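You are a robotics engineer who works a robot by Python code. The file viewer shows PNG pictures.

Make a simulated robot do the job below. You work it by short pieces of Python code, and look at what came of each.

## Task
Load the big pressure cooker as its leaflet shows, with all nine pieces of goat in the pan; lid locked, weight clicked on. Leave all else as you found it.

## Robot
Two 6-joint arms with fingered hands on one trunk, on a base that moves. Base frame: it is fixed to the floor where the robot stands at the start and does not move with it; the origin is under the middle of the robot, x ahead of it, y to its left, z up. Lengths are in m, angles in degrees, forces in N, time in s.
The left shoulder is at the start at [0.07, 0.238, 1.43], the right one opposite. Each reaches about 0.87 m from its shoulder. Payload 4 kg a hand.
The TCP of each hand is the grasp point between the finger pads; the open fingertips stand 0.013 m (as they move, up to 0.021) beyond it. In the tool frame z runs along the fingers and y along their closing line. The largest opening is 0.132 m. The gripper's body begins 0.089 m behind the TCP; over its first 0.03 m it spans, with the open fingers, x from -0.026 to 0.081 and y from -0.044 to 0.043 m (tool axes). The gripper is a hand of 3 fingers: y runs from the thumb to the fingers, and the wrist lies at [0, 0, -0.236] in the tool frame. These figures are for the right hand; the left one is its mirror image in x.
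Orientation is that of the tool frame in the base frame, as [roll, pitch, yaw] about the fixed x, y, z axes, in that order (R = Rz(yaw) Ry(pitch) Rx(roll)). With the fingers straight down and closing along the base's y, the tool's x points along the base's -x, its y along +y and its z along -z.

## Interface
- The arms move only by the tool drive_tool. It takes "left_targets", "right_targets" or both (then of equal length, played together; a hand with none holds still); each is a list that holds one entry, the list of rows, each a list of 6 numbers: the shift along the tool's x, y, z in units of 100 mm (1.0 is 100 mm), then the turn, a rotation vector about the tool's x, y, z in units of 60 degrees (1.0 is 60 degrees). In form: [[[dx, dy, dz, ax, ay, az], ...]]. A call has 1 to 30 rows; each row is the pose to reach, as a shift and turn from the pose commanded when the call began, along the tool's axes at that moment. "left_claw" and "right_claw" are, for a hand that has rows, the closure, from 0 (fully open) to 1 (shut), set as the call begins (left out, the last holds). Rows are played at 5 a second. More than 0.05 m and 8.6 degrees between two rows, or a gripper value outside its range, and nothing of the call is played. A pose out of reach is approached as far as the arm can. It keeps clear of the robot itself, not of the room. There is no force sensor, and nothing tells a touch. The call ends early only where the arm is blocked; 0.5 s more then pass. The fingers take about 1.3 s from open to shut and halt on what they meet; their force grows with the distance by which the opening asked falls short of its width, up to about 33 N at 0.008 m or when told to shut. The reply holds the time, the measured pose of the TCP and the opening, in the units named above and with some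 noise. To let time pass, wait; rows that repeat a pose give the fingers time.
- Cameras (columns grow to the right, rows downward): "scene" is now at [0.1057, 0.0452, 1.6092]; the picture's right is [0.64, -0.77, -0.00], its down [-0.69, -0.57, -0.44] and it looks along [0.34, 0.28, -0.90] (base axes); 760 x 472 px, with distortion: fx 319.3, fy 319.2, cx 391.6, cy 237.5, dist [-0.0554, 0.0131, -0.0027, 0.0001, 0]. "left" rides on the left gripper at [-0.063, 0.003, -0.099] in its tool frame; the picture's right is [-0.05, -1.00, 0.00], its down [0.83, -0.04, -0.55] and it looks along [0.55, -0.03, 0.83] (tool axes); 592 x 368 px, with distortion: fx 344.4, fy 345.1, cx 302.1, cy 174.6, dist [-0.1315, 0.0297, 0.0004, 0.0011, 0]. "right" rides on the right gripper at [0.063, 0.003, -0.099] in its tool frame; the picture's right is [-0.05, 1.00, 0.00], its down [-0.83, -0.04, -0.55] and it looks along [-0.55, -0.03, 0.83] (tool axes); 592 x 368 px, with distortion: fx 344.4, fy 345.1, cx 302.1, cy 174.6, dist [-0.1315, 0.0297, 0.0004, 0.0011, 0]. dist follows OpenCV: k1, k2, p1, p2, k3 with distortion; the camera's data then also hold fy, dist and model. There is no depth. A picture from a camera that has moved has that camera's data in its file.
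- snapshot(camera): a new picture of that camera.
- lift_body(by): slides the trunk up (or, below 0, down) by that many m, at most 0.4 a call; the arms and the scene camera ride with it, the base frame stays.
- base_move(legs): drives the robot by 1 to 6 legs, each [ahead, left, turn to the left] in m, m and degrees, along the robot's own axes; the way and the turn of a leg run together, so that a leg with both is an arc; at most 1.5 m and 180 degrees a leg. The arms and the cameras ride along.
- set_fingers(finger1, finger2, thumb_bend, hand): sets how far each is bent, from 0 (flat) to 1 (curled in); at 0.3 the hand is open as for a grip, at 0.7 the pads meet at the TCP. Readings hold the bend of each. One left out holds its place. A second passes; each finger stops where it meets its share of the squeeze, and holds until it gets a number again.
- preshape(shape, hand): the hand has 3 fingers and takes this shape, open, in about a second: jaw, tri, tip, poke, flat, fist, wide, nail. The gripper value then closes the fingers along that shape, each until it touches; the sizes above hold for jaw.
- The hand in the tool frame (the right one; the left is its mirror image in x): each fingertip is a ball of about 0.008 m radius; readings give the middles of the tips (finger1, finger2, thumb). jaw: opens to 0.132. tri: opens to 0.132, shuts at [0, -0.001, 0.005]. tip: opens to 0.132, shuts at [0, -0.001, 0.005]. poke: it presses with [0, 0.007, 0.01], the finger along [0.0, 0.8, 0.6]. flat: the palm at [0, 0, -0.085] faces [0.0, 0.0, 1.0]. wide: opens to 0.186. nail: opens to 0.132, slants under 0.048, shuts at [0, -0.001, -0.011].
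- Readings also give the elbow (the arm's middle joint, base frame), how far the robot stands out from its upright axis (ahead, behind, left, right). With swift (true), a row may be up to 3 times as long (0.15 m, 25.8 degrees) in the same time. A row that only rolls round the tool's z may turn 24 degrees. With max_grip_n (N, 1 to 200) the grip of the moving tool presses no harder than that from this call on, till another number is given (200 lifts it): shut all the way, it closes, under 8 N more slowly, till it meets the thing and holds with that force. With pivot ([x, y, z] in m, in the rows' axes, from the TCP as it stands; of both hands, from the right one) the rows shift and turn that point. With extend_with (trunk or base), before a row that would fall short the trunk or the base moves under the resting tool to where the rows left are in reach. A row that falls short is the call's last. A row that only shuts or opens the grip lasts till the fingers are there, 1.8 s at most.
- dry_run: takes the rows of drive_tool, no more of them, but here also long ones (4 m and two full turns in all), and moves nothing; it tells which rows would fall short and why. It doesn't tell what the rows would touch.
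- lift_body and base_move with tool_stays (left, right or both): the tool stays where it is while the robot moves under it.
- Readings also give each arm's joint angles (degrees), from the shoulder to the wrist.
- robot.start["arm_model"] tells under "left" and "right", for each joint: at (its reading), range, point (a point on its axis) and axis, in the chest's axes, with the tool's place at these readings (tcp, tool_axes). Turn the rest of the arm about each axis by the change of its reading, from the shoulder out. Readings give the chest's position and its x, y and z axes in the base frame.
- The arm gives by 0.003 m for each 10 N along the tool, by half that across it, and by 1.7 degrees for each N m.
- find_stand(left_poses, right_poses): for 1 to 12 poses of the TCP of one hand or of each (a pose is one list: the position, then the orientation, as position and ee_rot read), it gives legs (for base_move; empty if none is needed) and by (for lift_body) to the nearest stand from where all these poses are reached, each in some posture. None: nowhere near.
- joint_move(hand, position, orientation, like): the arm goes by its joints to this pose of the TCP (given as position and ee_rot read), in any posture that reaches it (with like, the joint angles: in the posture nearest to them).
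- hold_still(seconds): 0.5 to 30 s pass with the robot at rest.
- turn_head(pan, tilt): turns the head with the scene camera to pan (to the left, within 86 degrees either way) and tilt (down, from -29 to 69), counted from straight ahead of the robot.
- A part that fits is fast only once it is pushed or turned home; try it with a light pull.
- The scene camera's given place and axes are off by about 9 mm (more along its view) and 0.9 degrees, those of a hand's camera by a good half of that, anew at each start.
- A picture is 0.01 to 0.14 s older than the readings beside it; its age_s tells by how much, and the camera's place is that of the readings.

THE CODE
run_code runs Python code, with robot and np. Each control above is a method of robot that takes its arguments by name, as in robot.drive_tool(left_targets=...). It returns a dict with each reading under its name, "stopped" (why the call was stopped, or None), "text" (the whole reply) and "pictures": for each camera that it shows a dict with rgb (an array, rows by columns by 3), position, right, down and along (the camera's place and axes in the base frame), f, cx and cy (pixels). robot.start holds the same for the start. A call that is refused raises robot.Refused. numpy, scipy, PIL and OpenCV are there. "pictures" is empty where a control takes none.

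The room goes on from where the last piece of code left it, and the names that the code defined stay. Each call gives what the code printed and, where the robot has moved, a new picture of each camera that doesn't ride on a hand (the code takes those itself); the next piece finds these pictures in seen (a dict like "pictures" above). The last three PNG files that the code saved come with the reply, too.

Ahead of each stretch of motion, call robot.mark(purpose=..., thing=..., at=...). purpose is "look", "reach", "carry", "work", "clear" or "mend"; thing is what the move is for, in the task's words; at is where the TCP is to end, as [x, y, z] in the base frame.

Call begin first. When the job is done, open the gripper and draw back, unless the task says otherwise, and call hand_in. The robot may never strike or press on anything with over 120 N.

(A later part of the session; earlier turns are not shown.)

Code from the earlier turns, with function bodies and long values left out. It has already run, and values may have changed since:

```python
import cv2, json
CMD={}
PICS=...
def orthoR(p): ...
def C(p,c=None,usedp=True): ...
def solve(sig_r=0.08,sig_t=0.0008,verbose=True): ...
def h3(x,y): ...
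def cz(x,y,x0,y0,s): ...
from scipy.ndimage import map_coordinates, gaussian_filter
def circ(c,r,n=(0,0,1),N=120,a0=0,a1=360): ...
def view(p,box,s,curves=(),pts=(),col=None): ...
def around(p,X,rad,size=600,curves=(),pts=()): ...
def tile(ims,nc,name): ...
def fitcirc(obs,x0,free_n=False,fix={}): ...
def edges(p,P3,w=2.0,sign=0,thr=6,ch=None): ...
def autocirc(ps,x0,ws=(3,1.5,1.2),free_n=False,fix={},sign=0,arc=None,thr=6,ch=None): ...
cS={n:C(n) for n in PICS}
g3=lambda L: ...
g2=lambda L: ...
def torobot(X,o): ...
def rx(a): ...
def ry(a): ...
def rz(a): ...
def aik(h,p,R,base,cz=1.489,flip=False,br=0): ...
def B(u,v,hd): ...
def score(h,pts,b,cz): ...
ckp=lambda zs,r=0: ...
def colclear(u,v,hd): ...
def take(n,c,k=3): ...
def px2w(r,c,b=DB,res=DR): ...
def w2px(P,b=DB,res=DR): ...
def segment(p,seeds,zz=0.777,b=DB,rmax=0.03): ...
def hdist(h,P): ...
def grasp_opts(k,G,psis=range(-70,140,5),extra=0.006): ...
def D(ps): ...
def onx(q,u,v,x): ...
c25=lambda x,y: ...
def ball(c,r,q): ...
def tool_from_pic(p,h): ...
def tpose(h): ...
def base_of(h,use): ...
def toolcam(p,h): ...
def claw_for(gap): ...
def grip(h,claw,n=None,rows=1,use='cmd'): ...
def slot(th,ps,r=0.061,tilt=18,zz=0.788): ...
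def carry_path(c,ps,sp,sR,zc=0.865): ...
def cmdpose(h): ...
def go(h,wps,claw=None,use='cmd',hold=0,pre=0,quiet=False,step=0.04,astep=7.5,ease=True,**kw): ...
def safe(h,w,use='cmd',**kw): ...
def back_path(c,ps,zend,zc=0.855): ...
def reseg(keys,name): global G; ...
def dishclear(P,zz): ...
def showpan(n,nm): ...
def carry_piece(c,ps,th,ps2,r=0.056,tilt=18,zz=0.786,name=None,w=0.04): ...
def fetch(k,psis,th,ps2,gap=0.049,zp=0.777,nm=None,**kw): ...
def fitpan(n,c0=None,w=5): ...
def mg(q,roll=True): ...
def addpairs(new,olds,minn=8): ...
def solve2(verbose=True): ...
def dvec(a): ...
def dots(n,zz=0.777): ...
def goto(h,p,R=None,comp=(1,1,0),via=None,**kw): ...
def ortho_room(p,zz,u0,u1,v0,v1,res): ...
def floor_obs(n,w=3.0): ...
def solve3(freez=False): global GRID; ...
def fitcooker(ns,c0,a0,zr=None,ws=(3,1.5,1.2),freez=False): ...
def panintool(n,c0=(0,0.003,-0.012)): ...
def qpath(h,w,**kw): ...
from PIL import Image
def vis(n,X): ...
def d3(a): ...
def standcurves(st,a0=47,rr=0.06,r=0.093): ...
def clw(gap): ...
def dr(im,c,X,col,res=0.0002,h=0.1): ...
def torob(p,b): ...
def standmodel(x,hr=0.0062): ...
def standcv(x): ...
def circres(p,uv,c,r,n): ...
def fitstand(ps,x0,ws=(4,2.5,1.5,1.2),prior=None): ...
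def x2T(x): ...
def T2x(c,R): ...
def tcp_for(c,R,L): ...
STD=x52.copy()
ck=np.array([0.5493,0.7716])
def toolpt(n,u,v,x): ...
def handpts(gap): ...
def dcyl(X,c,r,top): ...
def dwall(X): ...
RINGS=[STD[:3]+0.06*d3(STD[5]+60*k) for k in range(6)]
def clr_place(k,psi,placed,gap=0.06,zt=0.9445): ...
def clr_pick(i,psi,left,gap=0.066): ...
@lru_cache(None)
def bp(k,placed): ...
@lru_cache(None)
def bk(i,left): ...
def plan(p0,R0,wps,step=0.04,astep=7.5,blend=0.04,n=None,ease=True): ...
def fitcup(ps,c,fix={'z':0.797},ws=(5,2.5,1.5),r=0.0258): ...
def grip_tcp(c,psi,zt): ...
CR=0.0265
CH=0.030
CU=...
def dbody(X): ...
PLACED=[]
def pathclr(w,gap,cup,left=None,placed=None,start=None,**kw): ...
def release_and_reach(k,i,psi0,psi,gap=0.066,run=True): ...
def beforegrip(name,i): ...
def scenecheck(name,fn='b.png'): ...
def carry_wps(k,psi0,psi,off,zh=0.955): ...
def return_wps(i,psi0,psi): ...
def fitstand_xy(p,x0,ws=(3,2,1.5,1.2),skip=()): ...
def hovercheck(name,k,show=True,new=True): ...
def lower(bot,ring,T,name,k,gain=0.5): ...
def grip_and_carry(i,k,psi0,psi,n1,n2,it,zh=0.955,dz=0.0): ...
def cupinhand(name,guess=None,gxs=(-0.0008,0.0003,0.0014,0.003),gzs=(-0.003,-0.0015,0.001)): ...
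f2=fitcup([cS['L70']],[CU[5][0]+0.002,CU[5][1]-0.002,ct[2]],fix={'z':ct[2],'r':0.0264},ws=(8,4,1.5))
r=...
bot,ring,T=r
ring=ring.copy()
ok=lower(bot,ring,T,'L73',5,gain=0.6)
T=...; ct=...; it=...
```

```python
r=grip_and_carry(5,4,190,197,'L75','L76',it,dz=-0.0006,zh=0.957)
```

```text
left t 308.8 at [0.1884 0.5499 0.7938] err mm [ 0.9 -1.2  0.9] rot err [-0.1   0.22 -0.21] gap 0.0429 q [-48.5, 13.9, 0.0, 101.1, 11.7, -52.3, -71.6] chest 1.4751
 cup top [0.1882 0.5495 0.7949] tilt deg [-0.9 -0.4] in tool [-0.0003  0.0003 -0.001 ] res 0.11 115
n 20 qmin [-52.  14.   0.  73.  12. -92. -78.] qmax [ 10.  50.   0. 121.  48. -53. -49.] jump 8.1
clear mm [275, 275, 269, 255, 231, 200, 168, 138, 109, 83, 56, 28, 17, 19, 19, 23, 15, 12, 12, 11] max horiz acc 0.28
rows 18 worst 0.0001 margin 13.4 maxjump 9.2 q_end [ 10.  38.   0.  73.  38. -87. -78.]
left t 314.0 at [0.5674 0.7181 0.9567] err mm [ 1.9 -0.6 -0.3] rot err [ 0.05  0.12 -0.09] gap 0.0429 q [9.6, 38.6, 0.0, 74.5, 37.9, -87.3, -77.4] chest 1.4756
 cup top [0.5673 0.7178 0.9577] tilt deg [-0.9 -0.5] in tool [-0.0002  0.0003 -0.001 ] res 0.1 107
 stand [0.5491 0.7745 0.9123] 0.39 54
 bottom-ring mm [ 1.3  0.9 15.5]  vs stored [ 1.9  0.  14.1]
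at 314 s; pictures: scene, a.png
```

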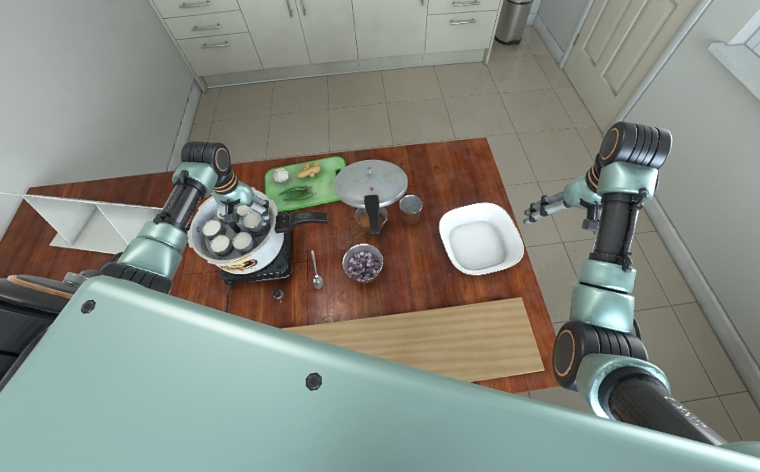

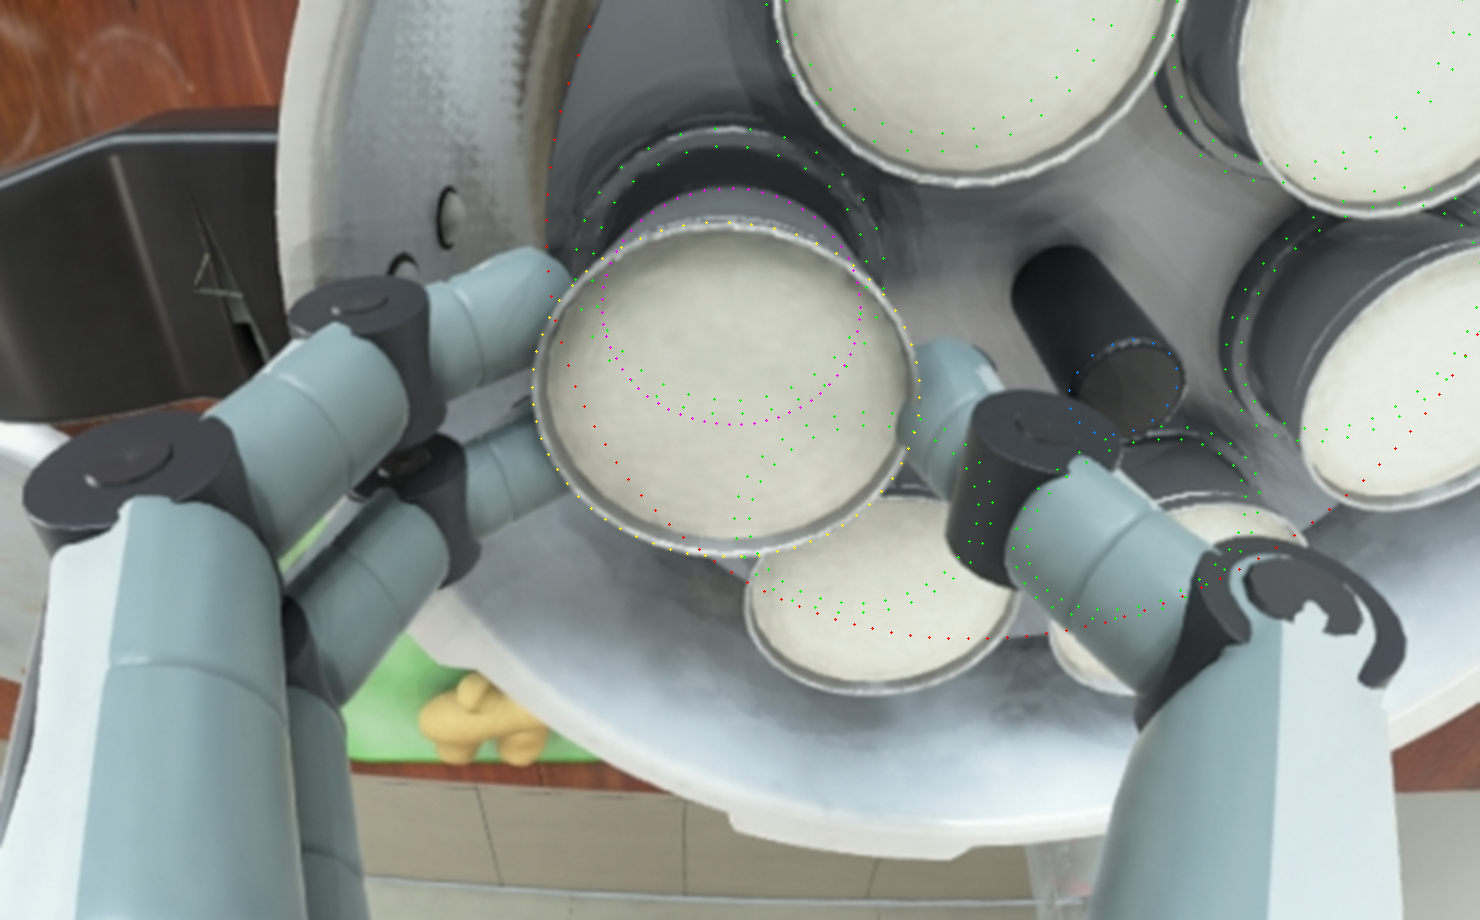

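```python
p0,R0=CMD['left']; d=np.array([-0.0006,0.0,-0.0146])
go('left',[(p0+d*[1,1,0.4],R0,0.007),(p0+d,R0,0.005)])
bot,ring,T=hovercheck('L77',4)
```

```text
left t 315.3 at [0.5669 0.7174 0.9427] err mm [ 2.  -1.4  0.3] rot err [ 0.07  0.12 -0.05] gap 0.0429 q [10.0, 37.2, 0.0, 72.0, 36.6, -85.5, -78.5] chest 1.4756
 cup top [0.5666 0.717  0.9439] tilt deg [-0.8 -0.8] in tool [-0.0003  0.0002 -0.0012] res 0.16 109
 stand [0.5488 0.7749 0.9122] 0.17 44
 bottom-ring mm [0.9 0.  1.8]  vs stored [ 1.2 -0.5  0.3]
at 315 s; pictures: scene, a.png
```

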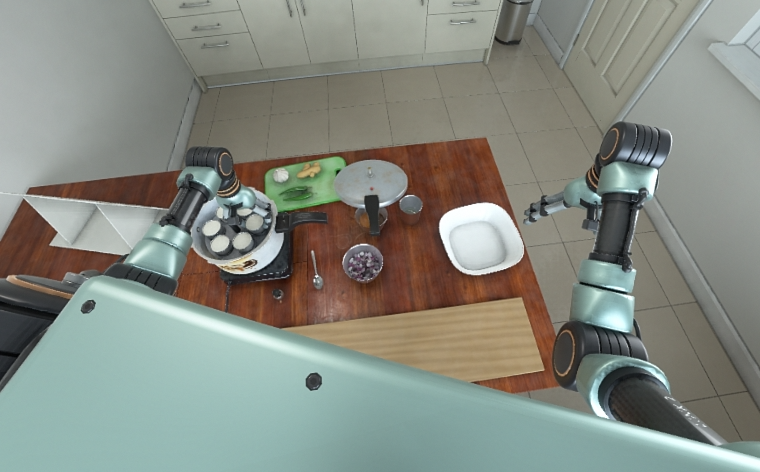

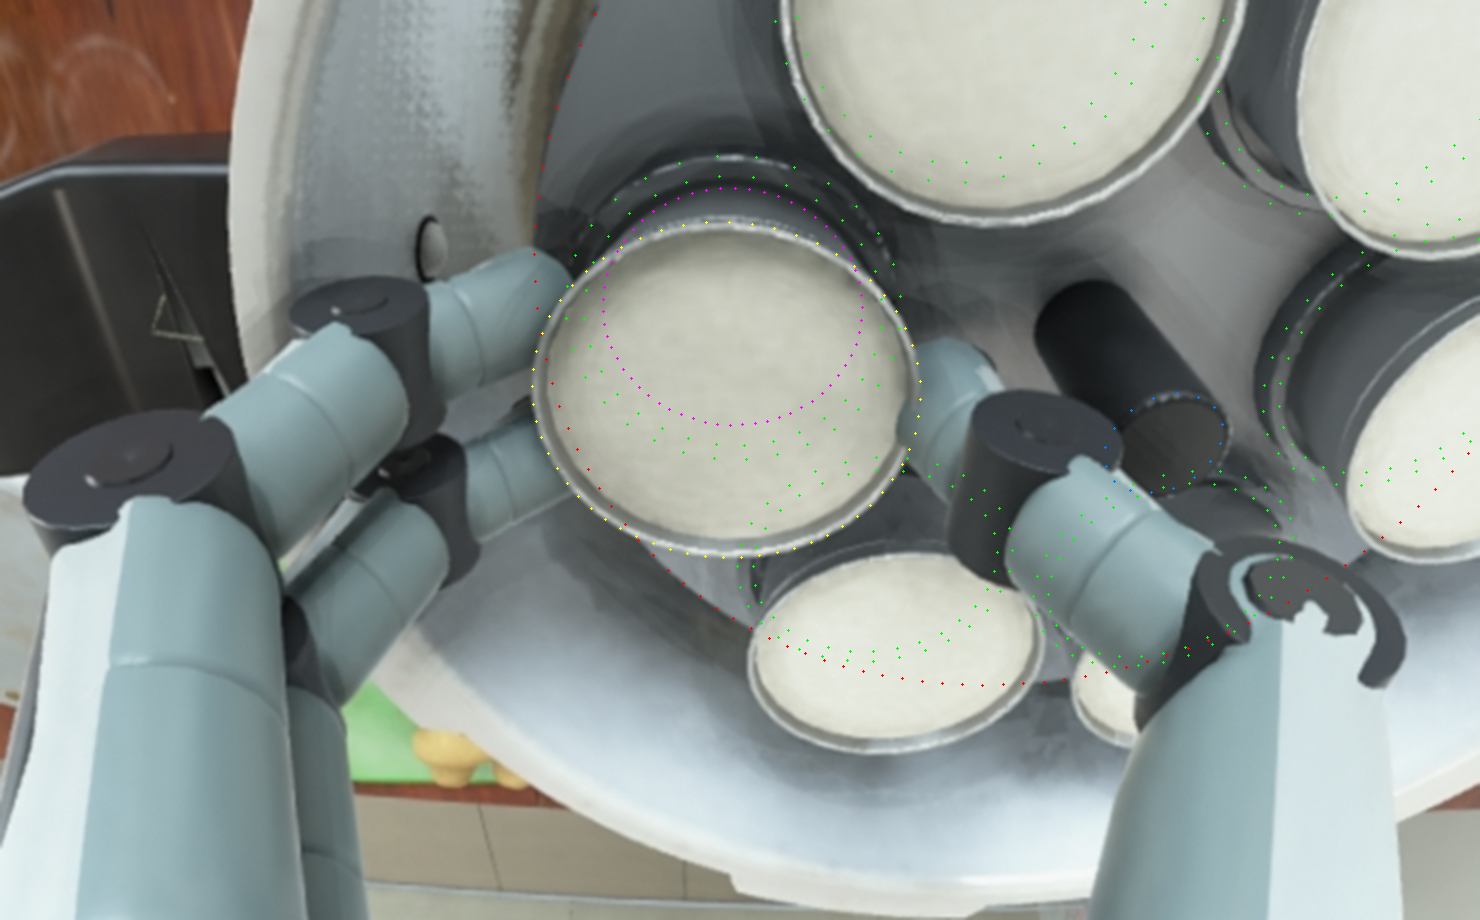

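```python
PLACED.append(4)
robot.mark(purpose="clear",thing="cup",at=[0.545,0.765,1.05])
p0,R0=CMD['left']
w=[(p0+[-0.0004,0.0012,0.003],R0,0.003),(p0+[-0.0004,0.0012,0.02],R0,0.012),(p0+[-0.002,0.006,0.05],R0,0.025),([0.545,0.765,1.05],D(197))]
qpath('left',w); pathclr(w,0.055,False)
if safe('left',w):
    go('left',w,claw=clw(0.055),pre=2)
    take('L78','left'); scenecheck('S46')
    xs=fitstand_xy(cS['L78'],STD,skip=PLACED); print(xs); cvs=[]
    for k in range(6):
        try:
            x,m,N=autocirc([cS['L78']],(*(RINGS[k]+[0,0,CH]),CR,0,0),ws=(3,1.5,1.2),fix={'r':CR},free_n=True,sign=-1,ch=2,thr=10)
            print(k,((x[:3]-RINGS[k]-[0,0,CH])*1000).round(1),np.degrees(x[4:]).round(1),m,N); cvs.append(circ(x[:3],CR,(x[4],x[5],1),N=40))
        except Exception as e: print(k,e)
    print(fitcooker(['L78'],ck,4.7))
    tile([view(cS['L78'],np.array([0,0,592,368]),2.5,[np.vstack(cvs)])],1,'a.png')
```

```text
n 8 qmin [  4.  37.   0.  71.  36. -92. -79.] qmax [ 11.  56.   0.  84.  55. -85. -73.] jump 5.7
clear mm [1, 1, 1, 6, 15, 36, 61, 82] max horiz acc 0.27
rows 8 worst 0.0000 margin 23.7 maxjump 5.7 q_end [  4.  56.   0.  84.  56. -91. -73.]
left t 319.4 at [0.5472 0.7641 1.0492] err mm [ 2.2 -0.9 -0.8] rot err [0.06 0.02 0.05] gap 0.0553 q [3.1, 56.6, 0.0, 85.4, 56.4, -90.4, -71.6] chest 1.4756
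(array([ 0.5499,  0.7759,  0.9125,  0.0026, -0.0022, 46.7754]), np.float64(0.16), 41)
0 [ 1.5  0.2 -2.5] [0.6 0.2] 0.08 98
1 [ 1.3  1.8 -4. ] [-0.3 -0.3] 0.09 119
2 [ 0.1  0.3 -6.7] [ 1.3 -2.6] 0.08 50
3 [ 1.8 -0.8 -5.9] [4.2 5.6] 0.08 47
4 [ 1.2 -0.4 -4.2] [-0.2  0.1] 0.09 108
5 [ 2.6  1.3 -3.2] [ 0.1 -0.4] 0.09 118
(array([0.5506, 0.7712, 0.955 , 0.1226, 0.1168]), 0.09, 57)
at 319 s; pictures: scene, b.png, a.png
```

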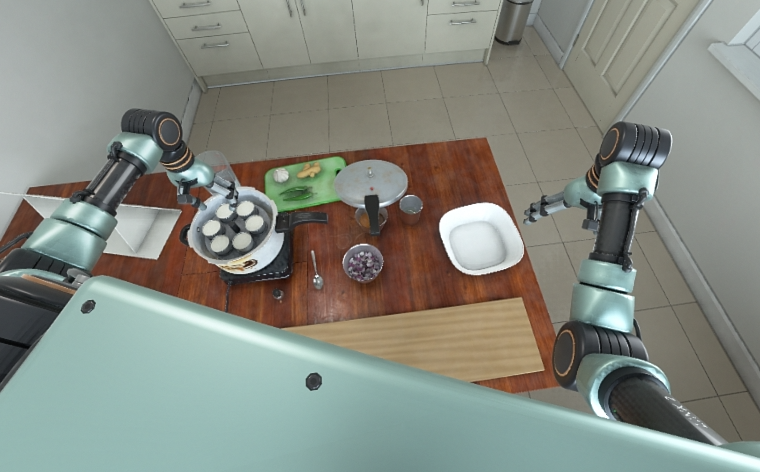

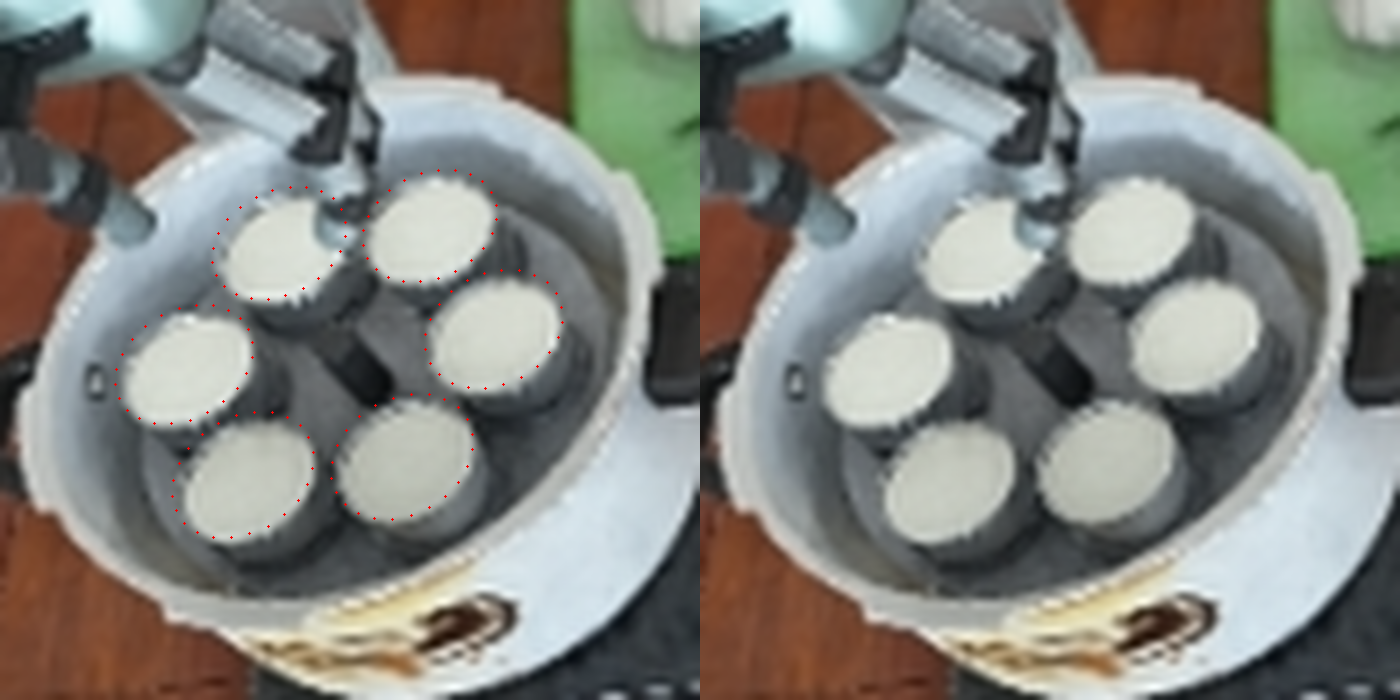

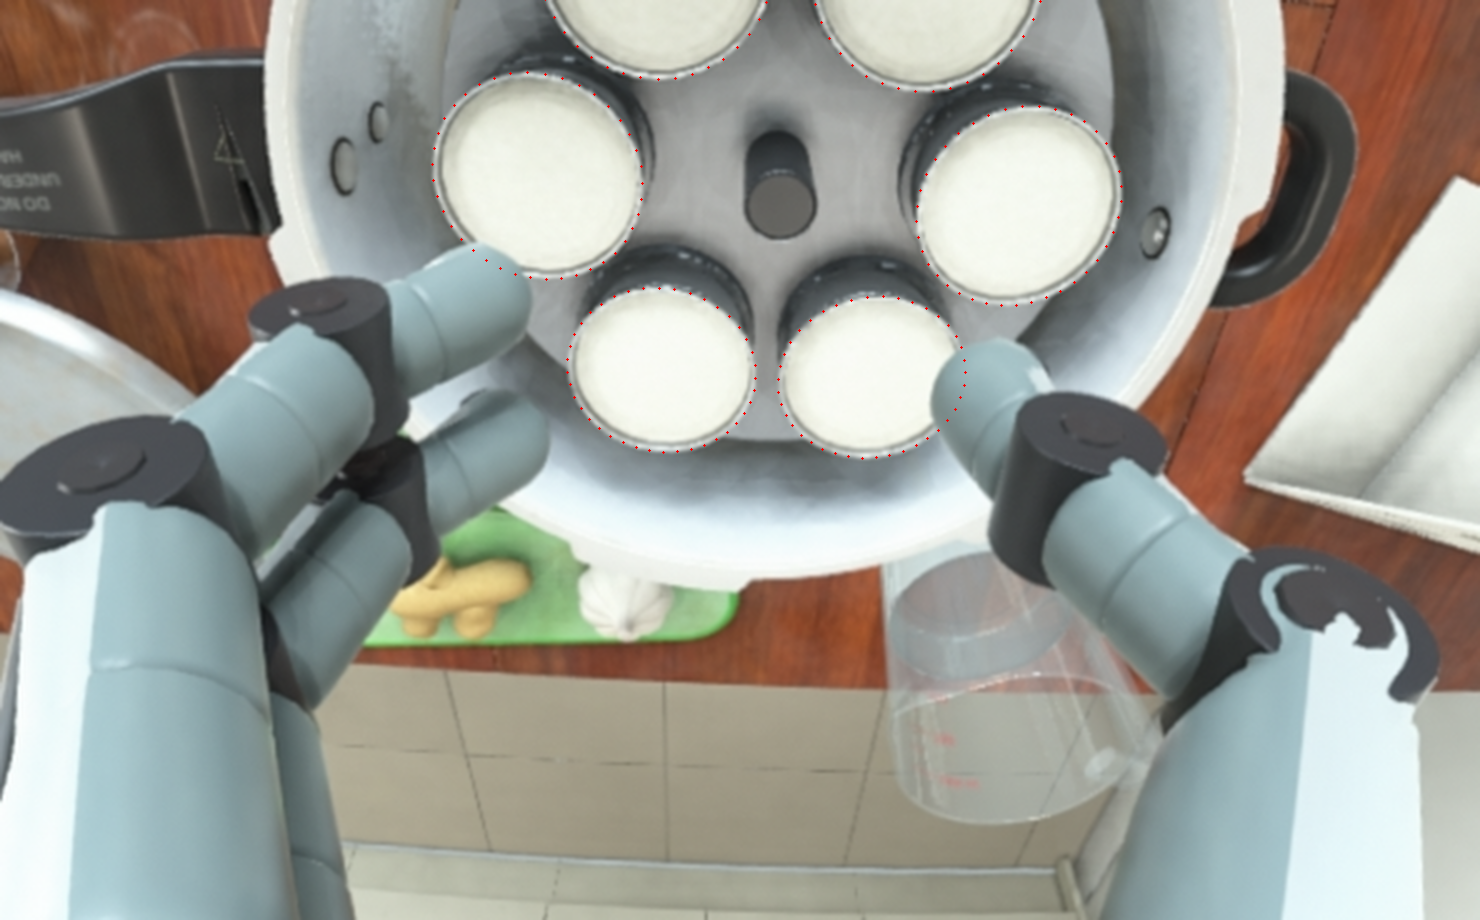

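```python
LC=np.array([0.859,0.462,0.80]); HR=np.array([0.70,0.42,0.855]); BH=np.array([0.60,0.60,0.94])
for n in PICS:
    if n not in cS:
        try: cS[n]=C(n)
        except Exception as e: print('noC',n)
out=[]
for n in PICS:
    if n not in cS: continue
    a,b_,c_=vis(n,LC),vis(n,HR),vis(n,BH)
    if n[0]!='S' and (a or b_ or c_): print(n,'lid',a and a[0],'handle',b_ and b_[0],'bodyh',c_ and c_[0])
print([(n,np.round(cS[n]['position'],2).tolist()) for n in PICS if n[0]=='S' and n in('S0','S1','S2','S3','S4','S5','S6','S7','S8','S15','S22','S29','S31','S35','S46')])
```

```text
R4 lid None handle None bodyh 0.56
R6 lid None handle None bodyh 0.33
R7 lid None handle 0.38 bodyh 0.35
R8 lid 0.4 handle 0.35 bodyh 0.4
L22 lid None handle None bodyh 0.22
L30 lid 0.5 handle 0.38 bodyh 0.22
L33 lid 0.44 handle 0.32 bodyh 0.16
L34 lid 0.44 handle None bodyh 0.25
L42 lid None handle 0.31 bodyh None
L43 lid 0.48 handle None bodyh 0.22
L44 lid 0.39 handle None bodyh None
L45 lid 0.42 handle None bodyh 0.21
L48 lid 0.48 handle 0.34 bodyh 0.23
L49 lid 0.44 handle None bodyh 0.2
L50 lid 0.4 handle None bodyh None
L52 lid 0.41 handle None bodyh None
L72 lid 0.45 handle 0.34 bodyh 0.17
L73 lid 0.44 handle 0.32 bodyh 0.16
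L76 lid 0.35 handle None bodyh None
L78 lid 0.43 handle None bodyh 0.2
[('S0', [0.11, 0.04, 1.63]), ('S1', [0.1, 0.07, 1.65]), ('S2', [0.12, -0.04, 1.64]), ('S3', [0.81, -0.58, 1.64]), ('S4', [1.55, 0.6, 1.64]), ('S5', [1.27, 1.07, 1.64]), ('S6', [1.15, 0.74, 1.7]), ('S7', [1.3, 0.26, 1.7]), ('S8', [0.94, -0.15, 1.61]), ('S15', [0.96, -0.14, 1.61]), ('S22', [0.19, 0.2, 1.67]), ('S29', [0.13, -0.12, 1.67]), ('S31', [0.2, 0.26, 1.67]), ('S35', [0.14, 0.03, 1.67]), ('S46', [0.19, 0.25, 1.67])]
at 319 s; pictures: none, as the robot has not moved
```

```python
def big(n,s=3): return cv2.resize(PICS[n]['rgb'].astype(np.uint8),None,fx=s,fy=s,interpolation=cv2.INTER_LANCZOS4)
Image.fromarray(big('R7')).save('a.png'); Image.fromarray(big('R8')).save('b.png')
tile([around(cS[n],[0.595,0.625,0.945],0.085,600) for n in ('L22','L30','L43','L45','L49','L78')],3,'c.png')
```

```text
at 319 s; pictures: a.png, b.png, c.png
```

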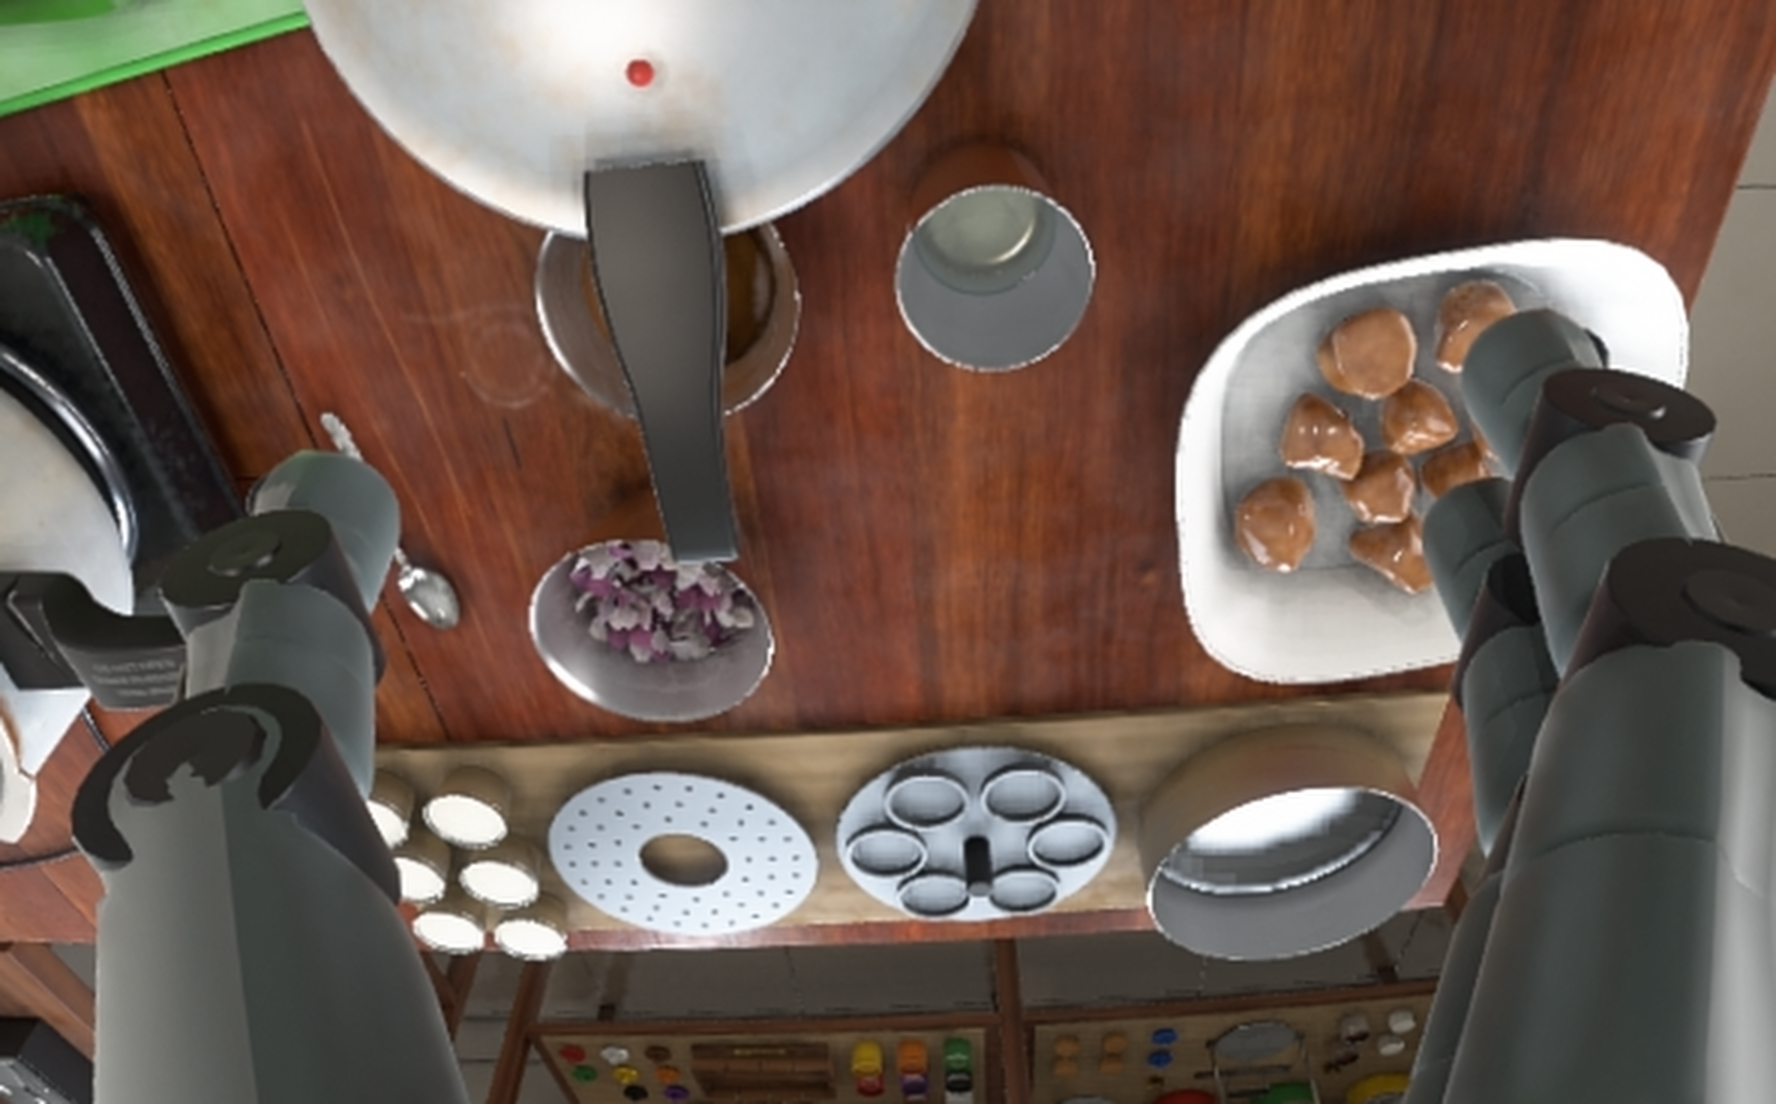

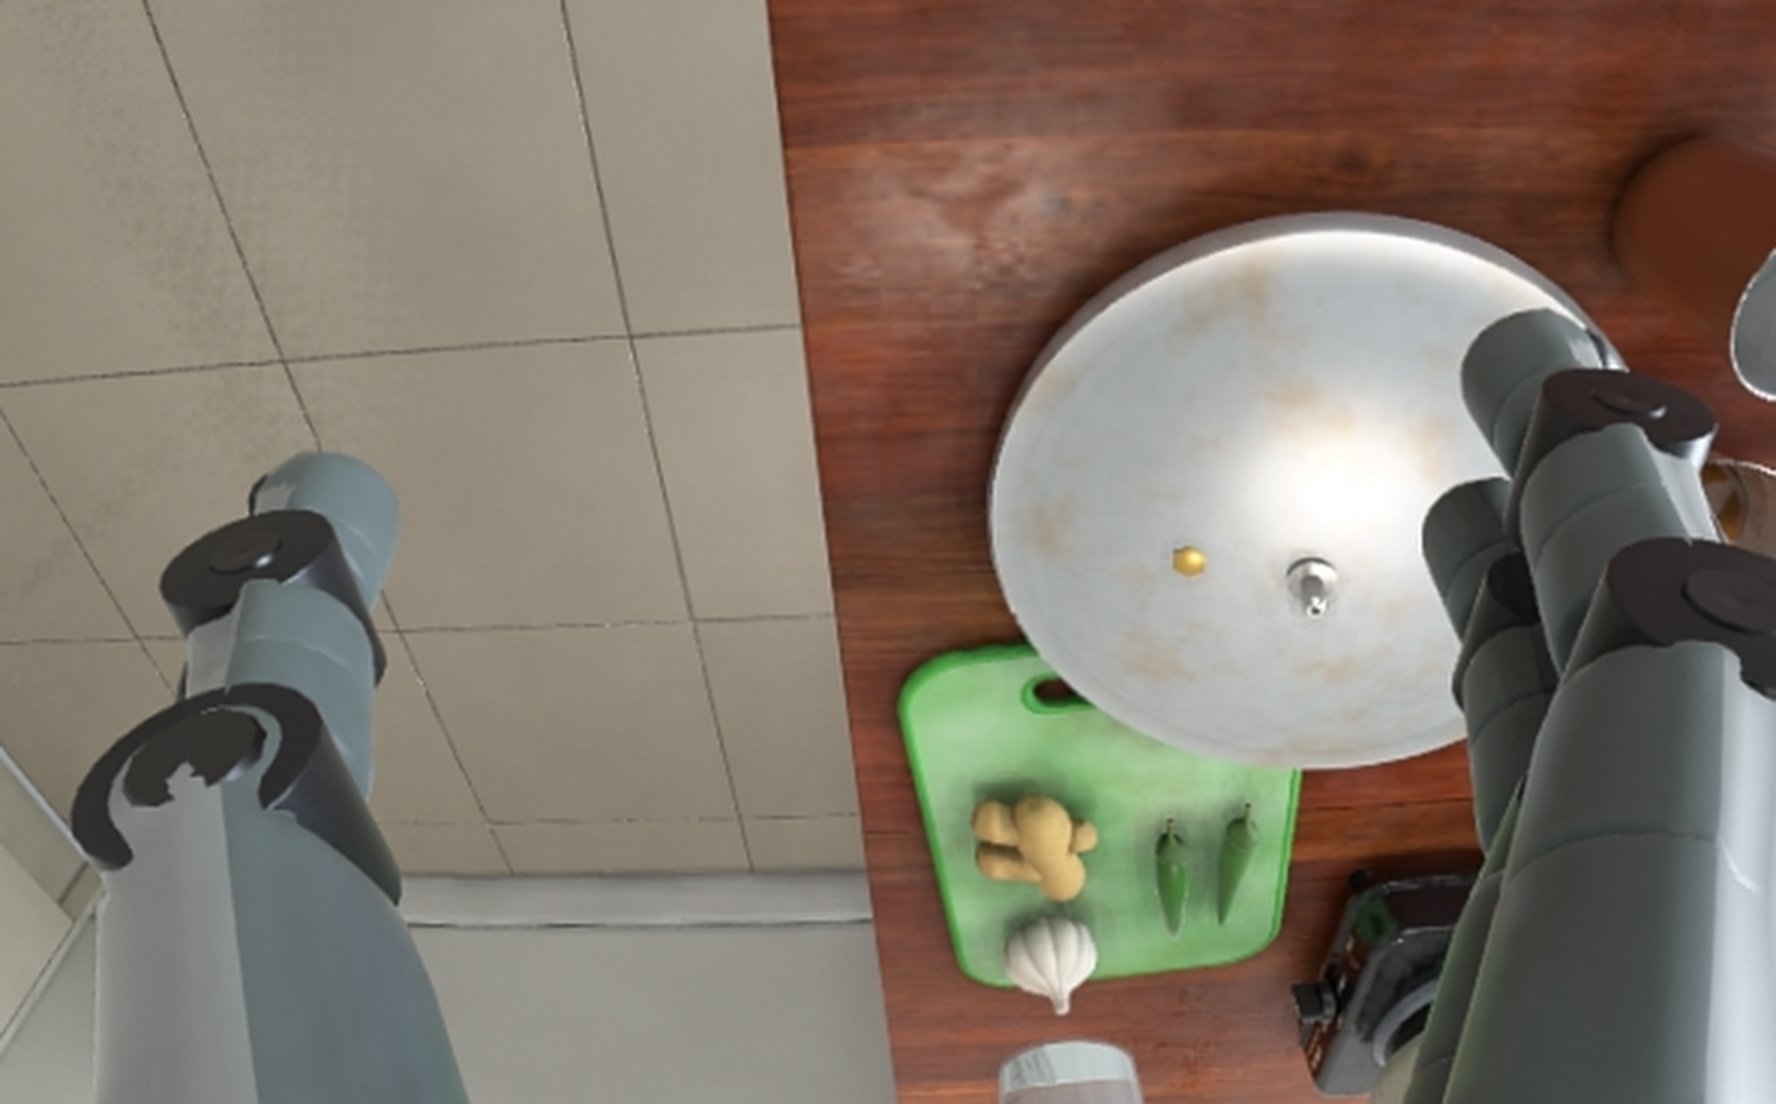

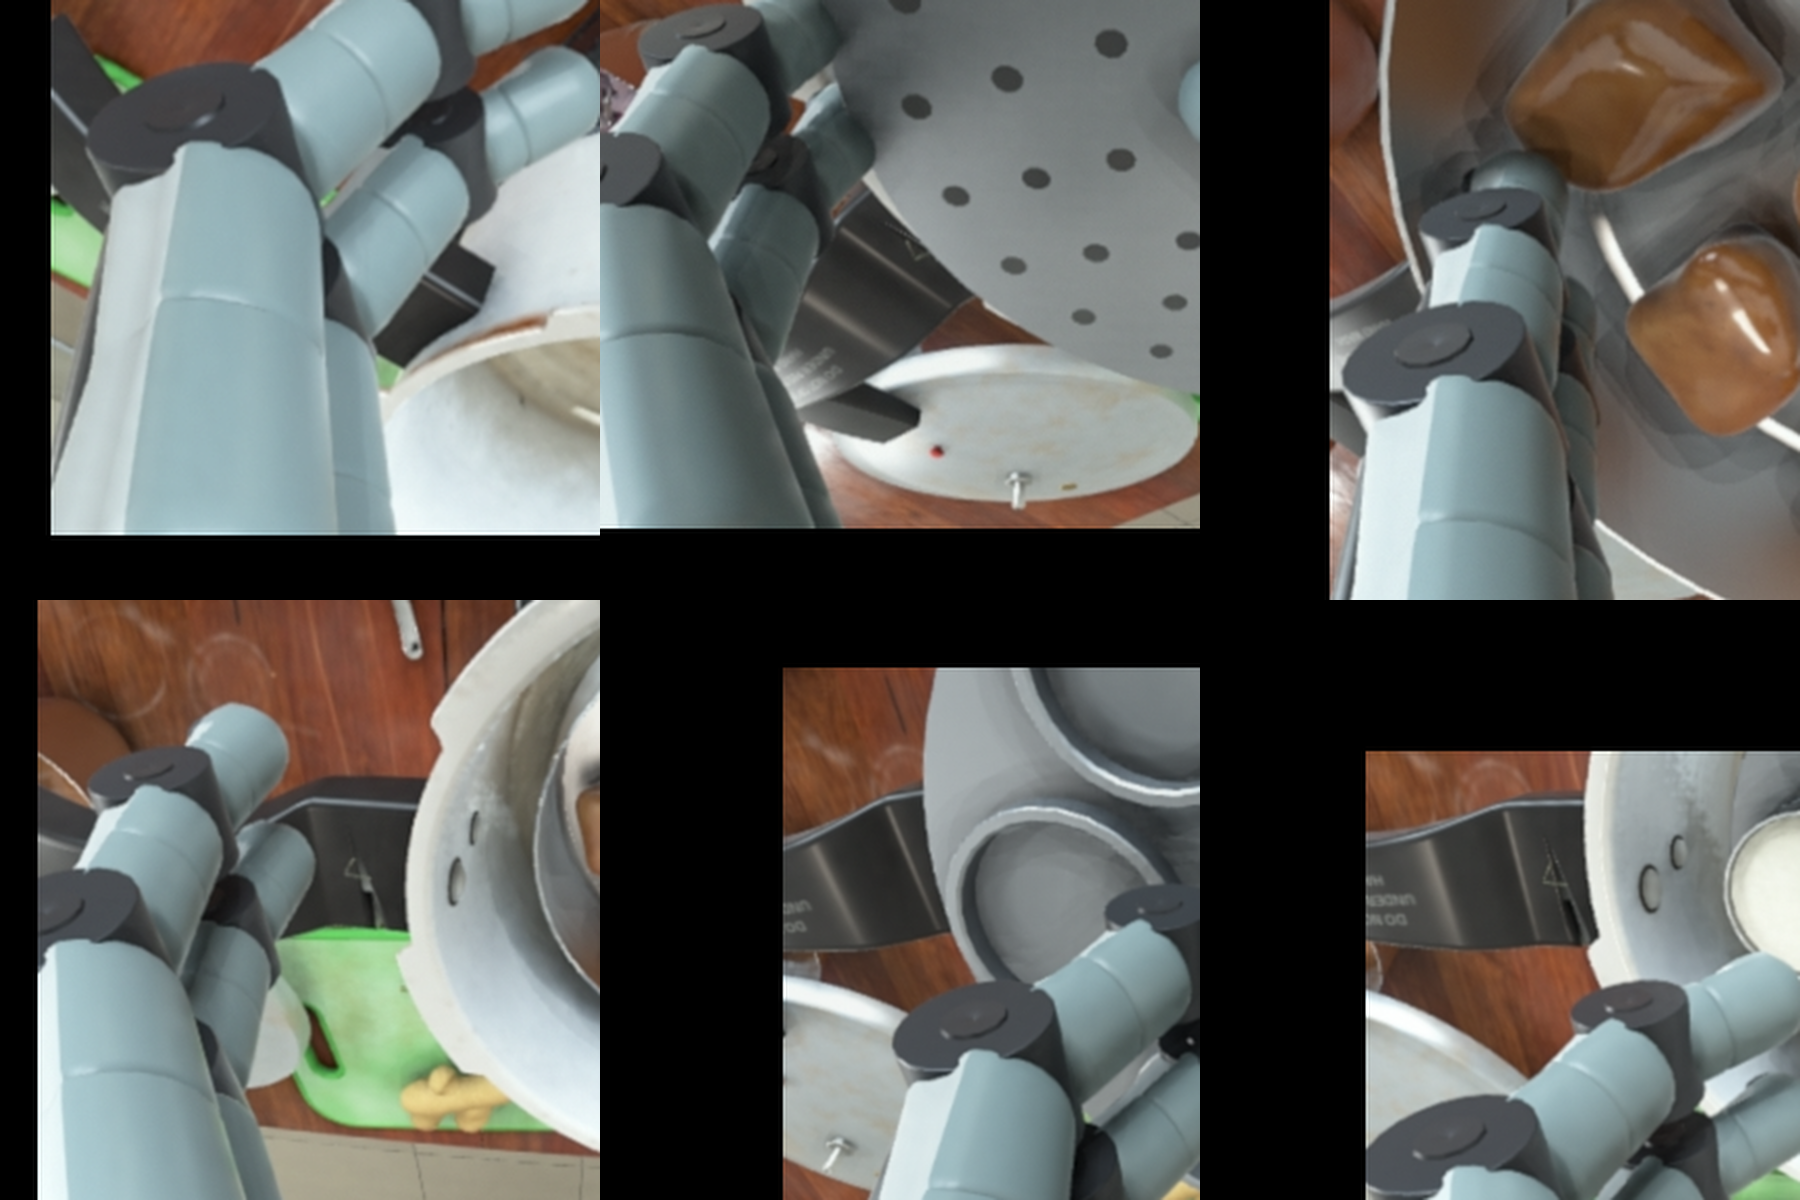

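```python
im=PICS['R7']['rgb'][0:110,90:340].astype(float); g=im.mean(2); hp=g-gaussian_filter(g,4)
Image.fromarray(np.clip(128+hp*14,0,255).astype(np.uint8)).resize((1500,660),Image.BICUBIC).save('a.png')
HM=np.array([0.73,0.428,0.845])
ns=['S0','S3','S4','S5','S6','S7','S8','S15','S29','S46','L30','L42']
ims=[]
for n in ns:
    im=around(cS[n],HM,0.14,480).copy(); cv2.putText(im,n,(5,20),0,0.7,(255,255,0),2); ims.append(im)
tile(ims,4,'b.png')
```

```text
at 319 s; pictures: a.png, b.png
```

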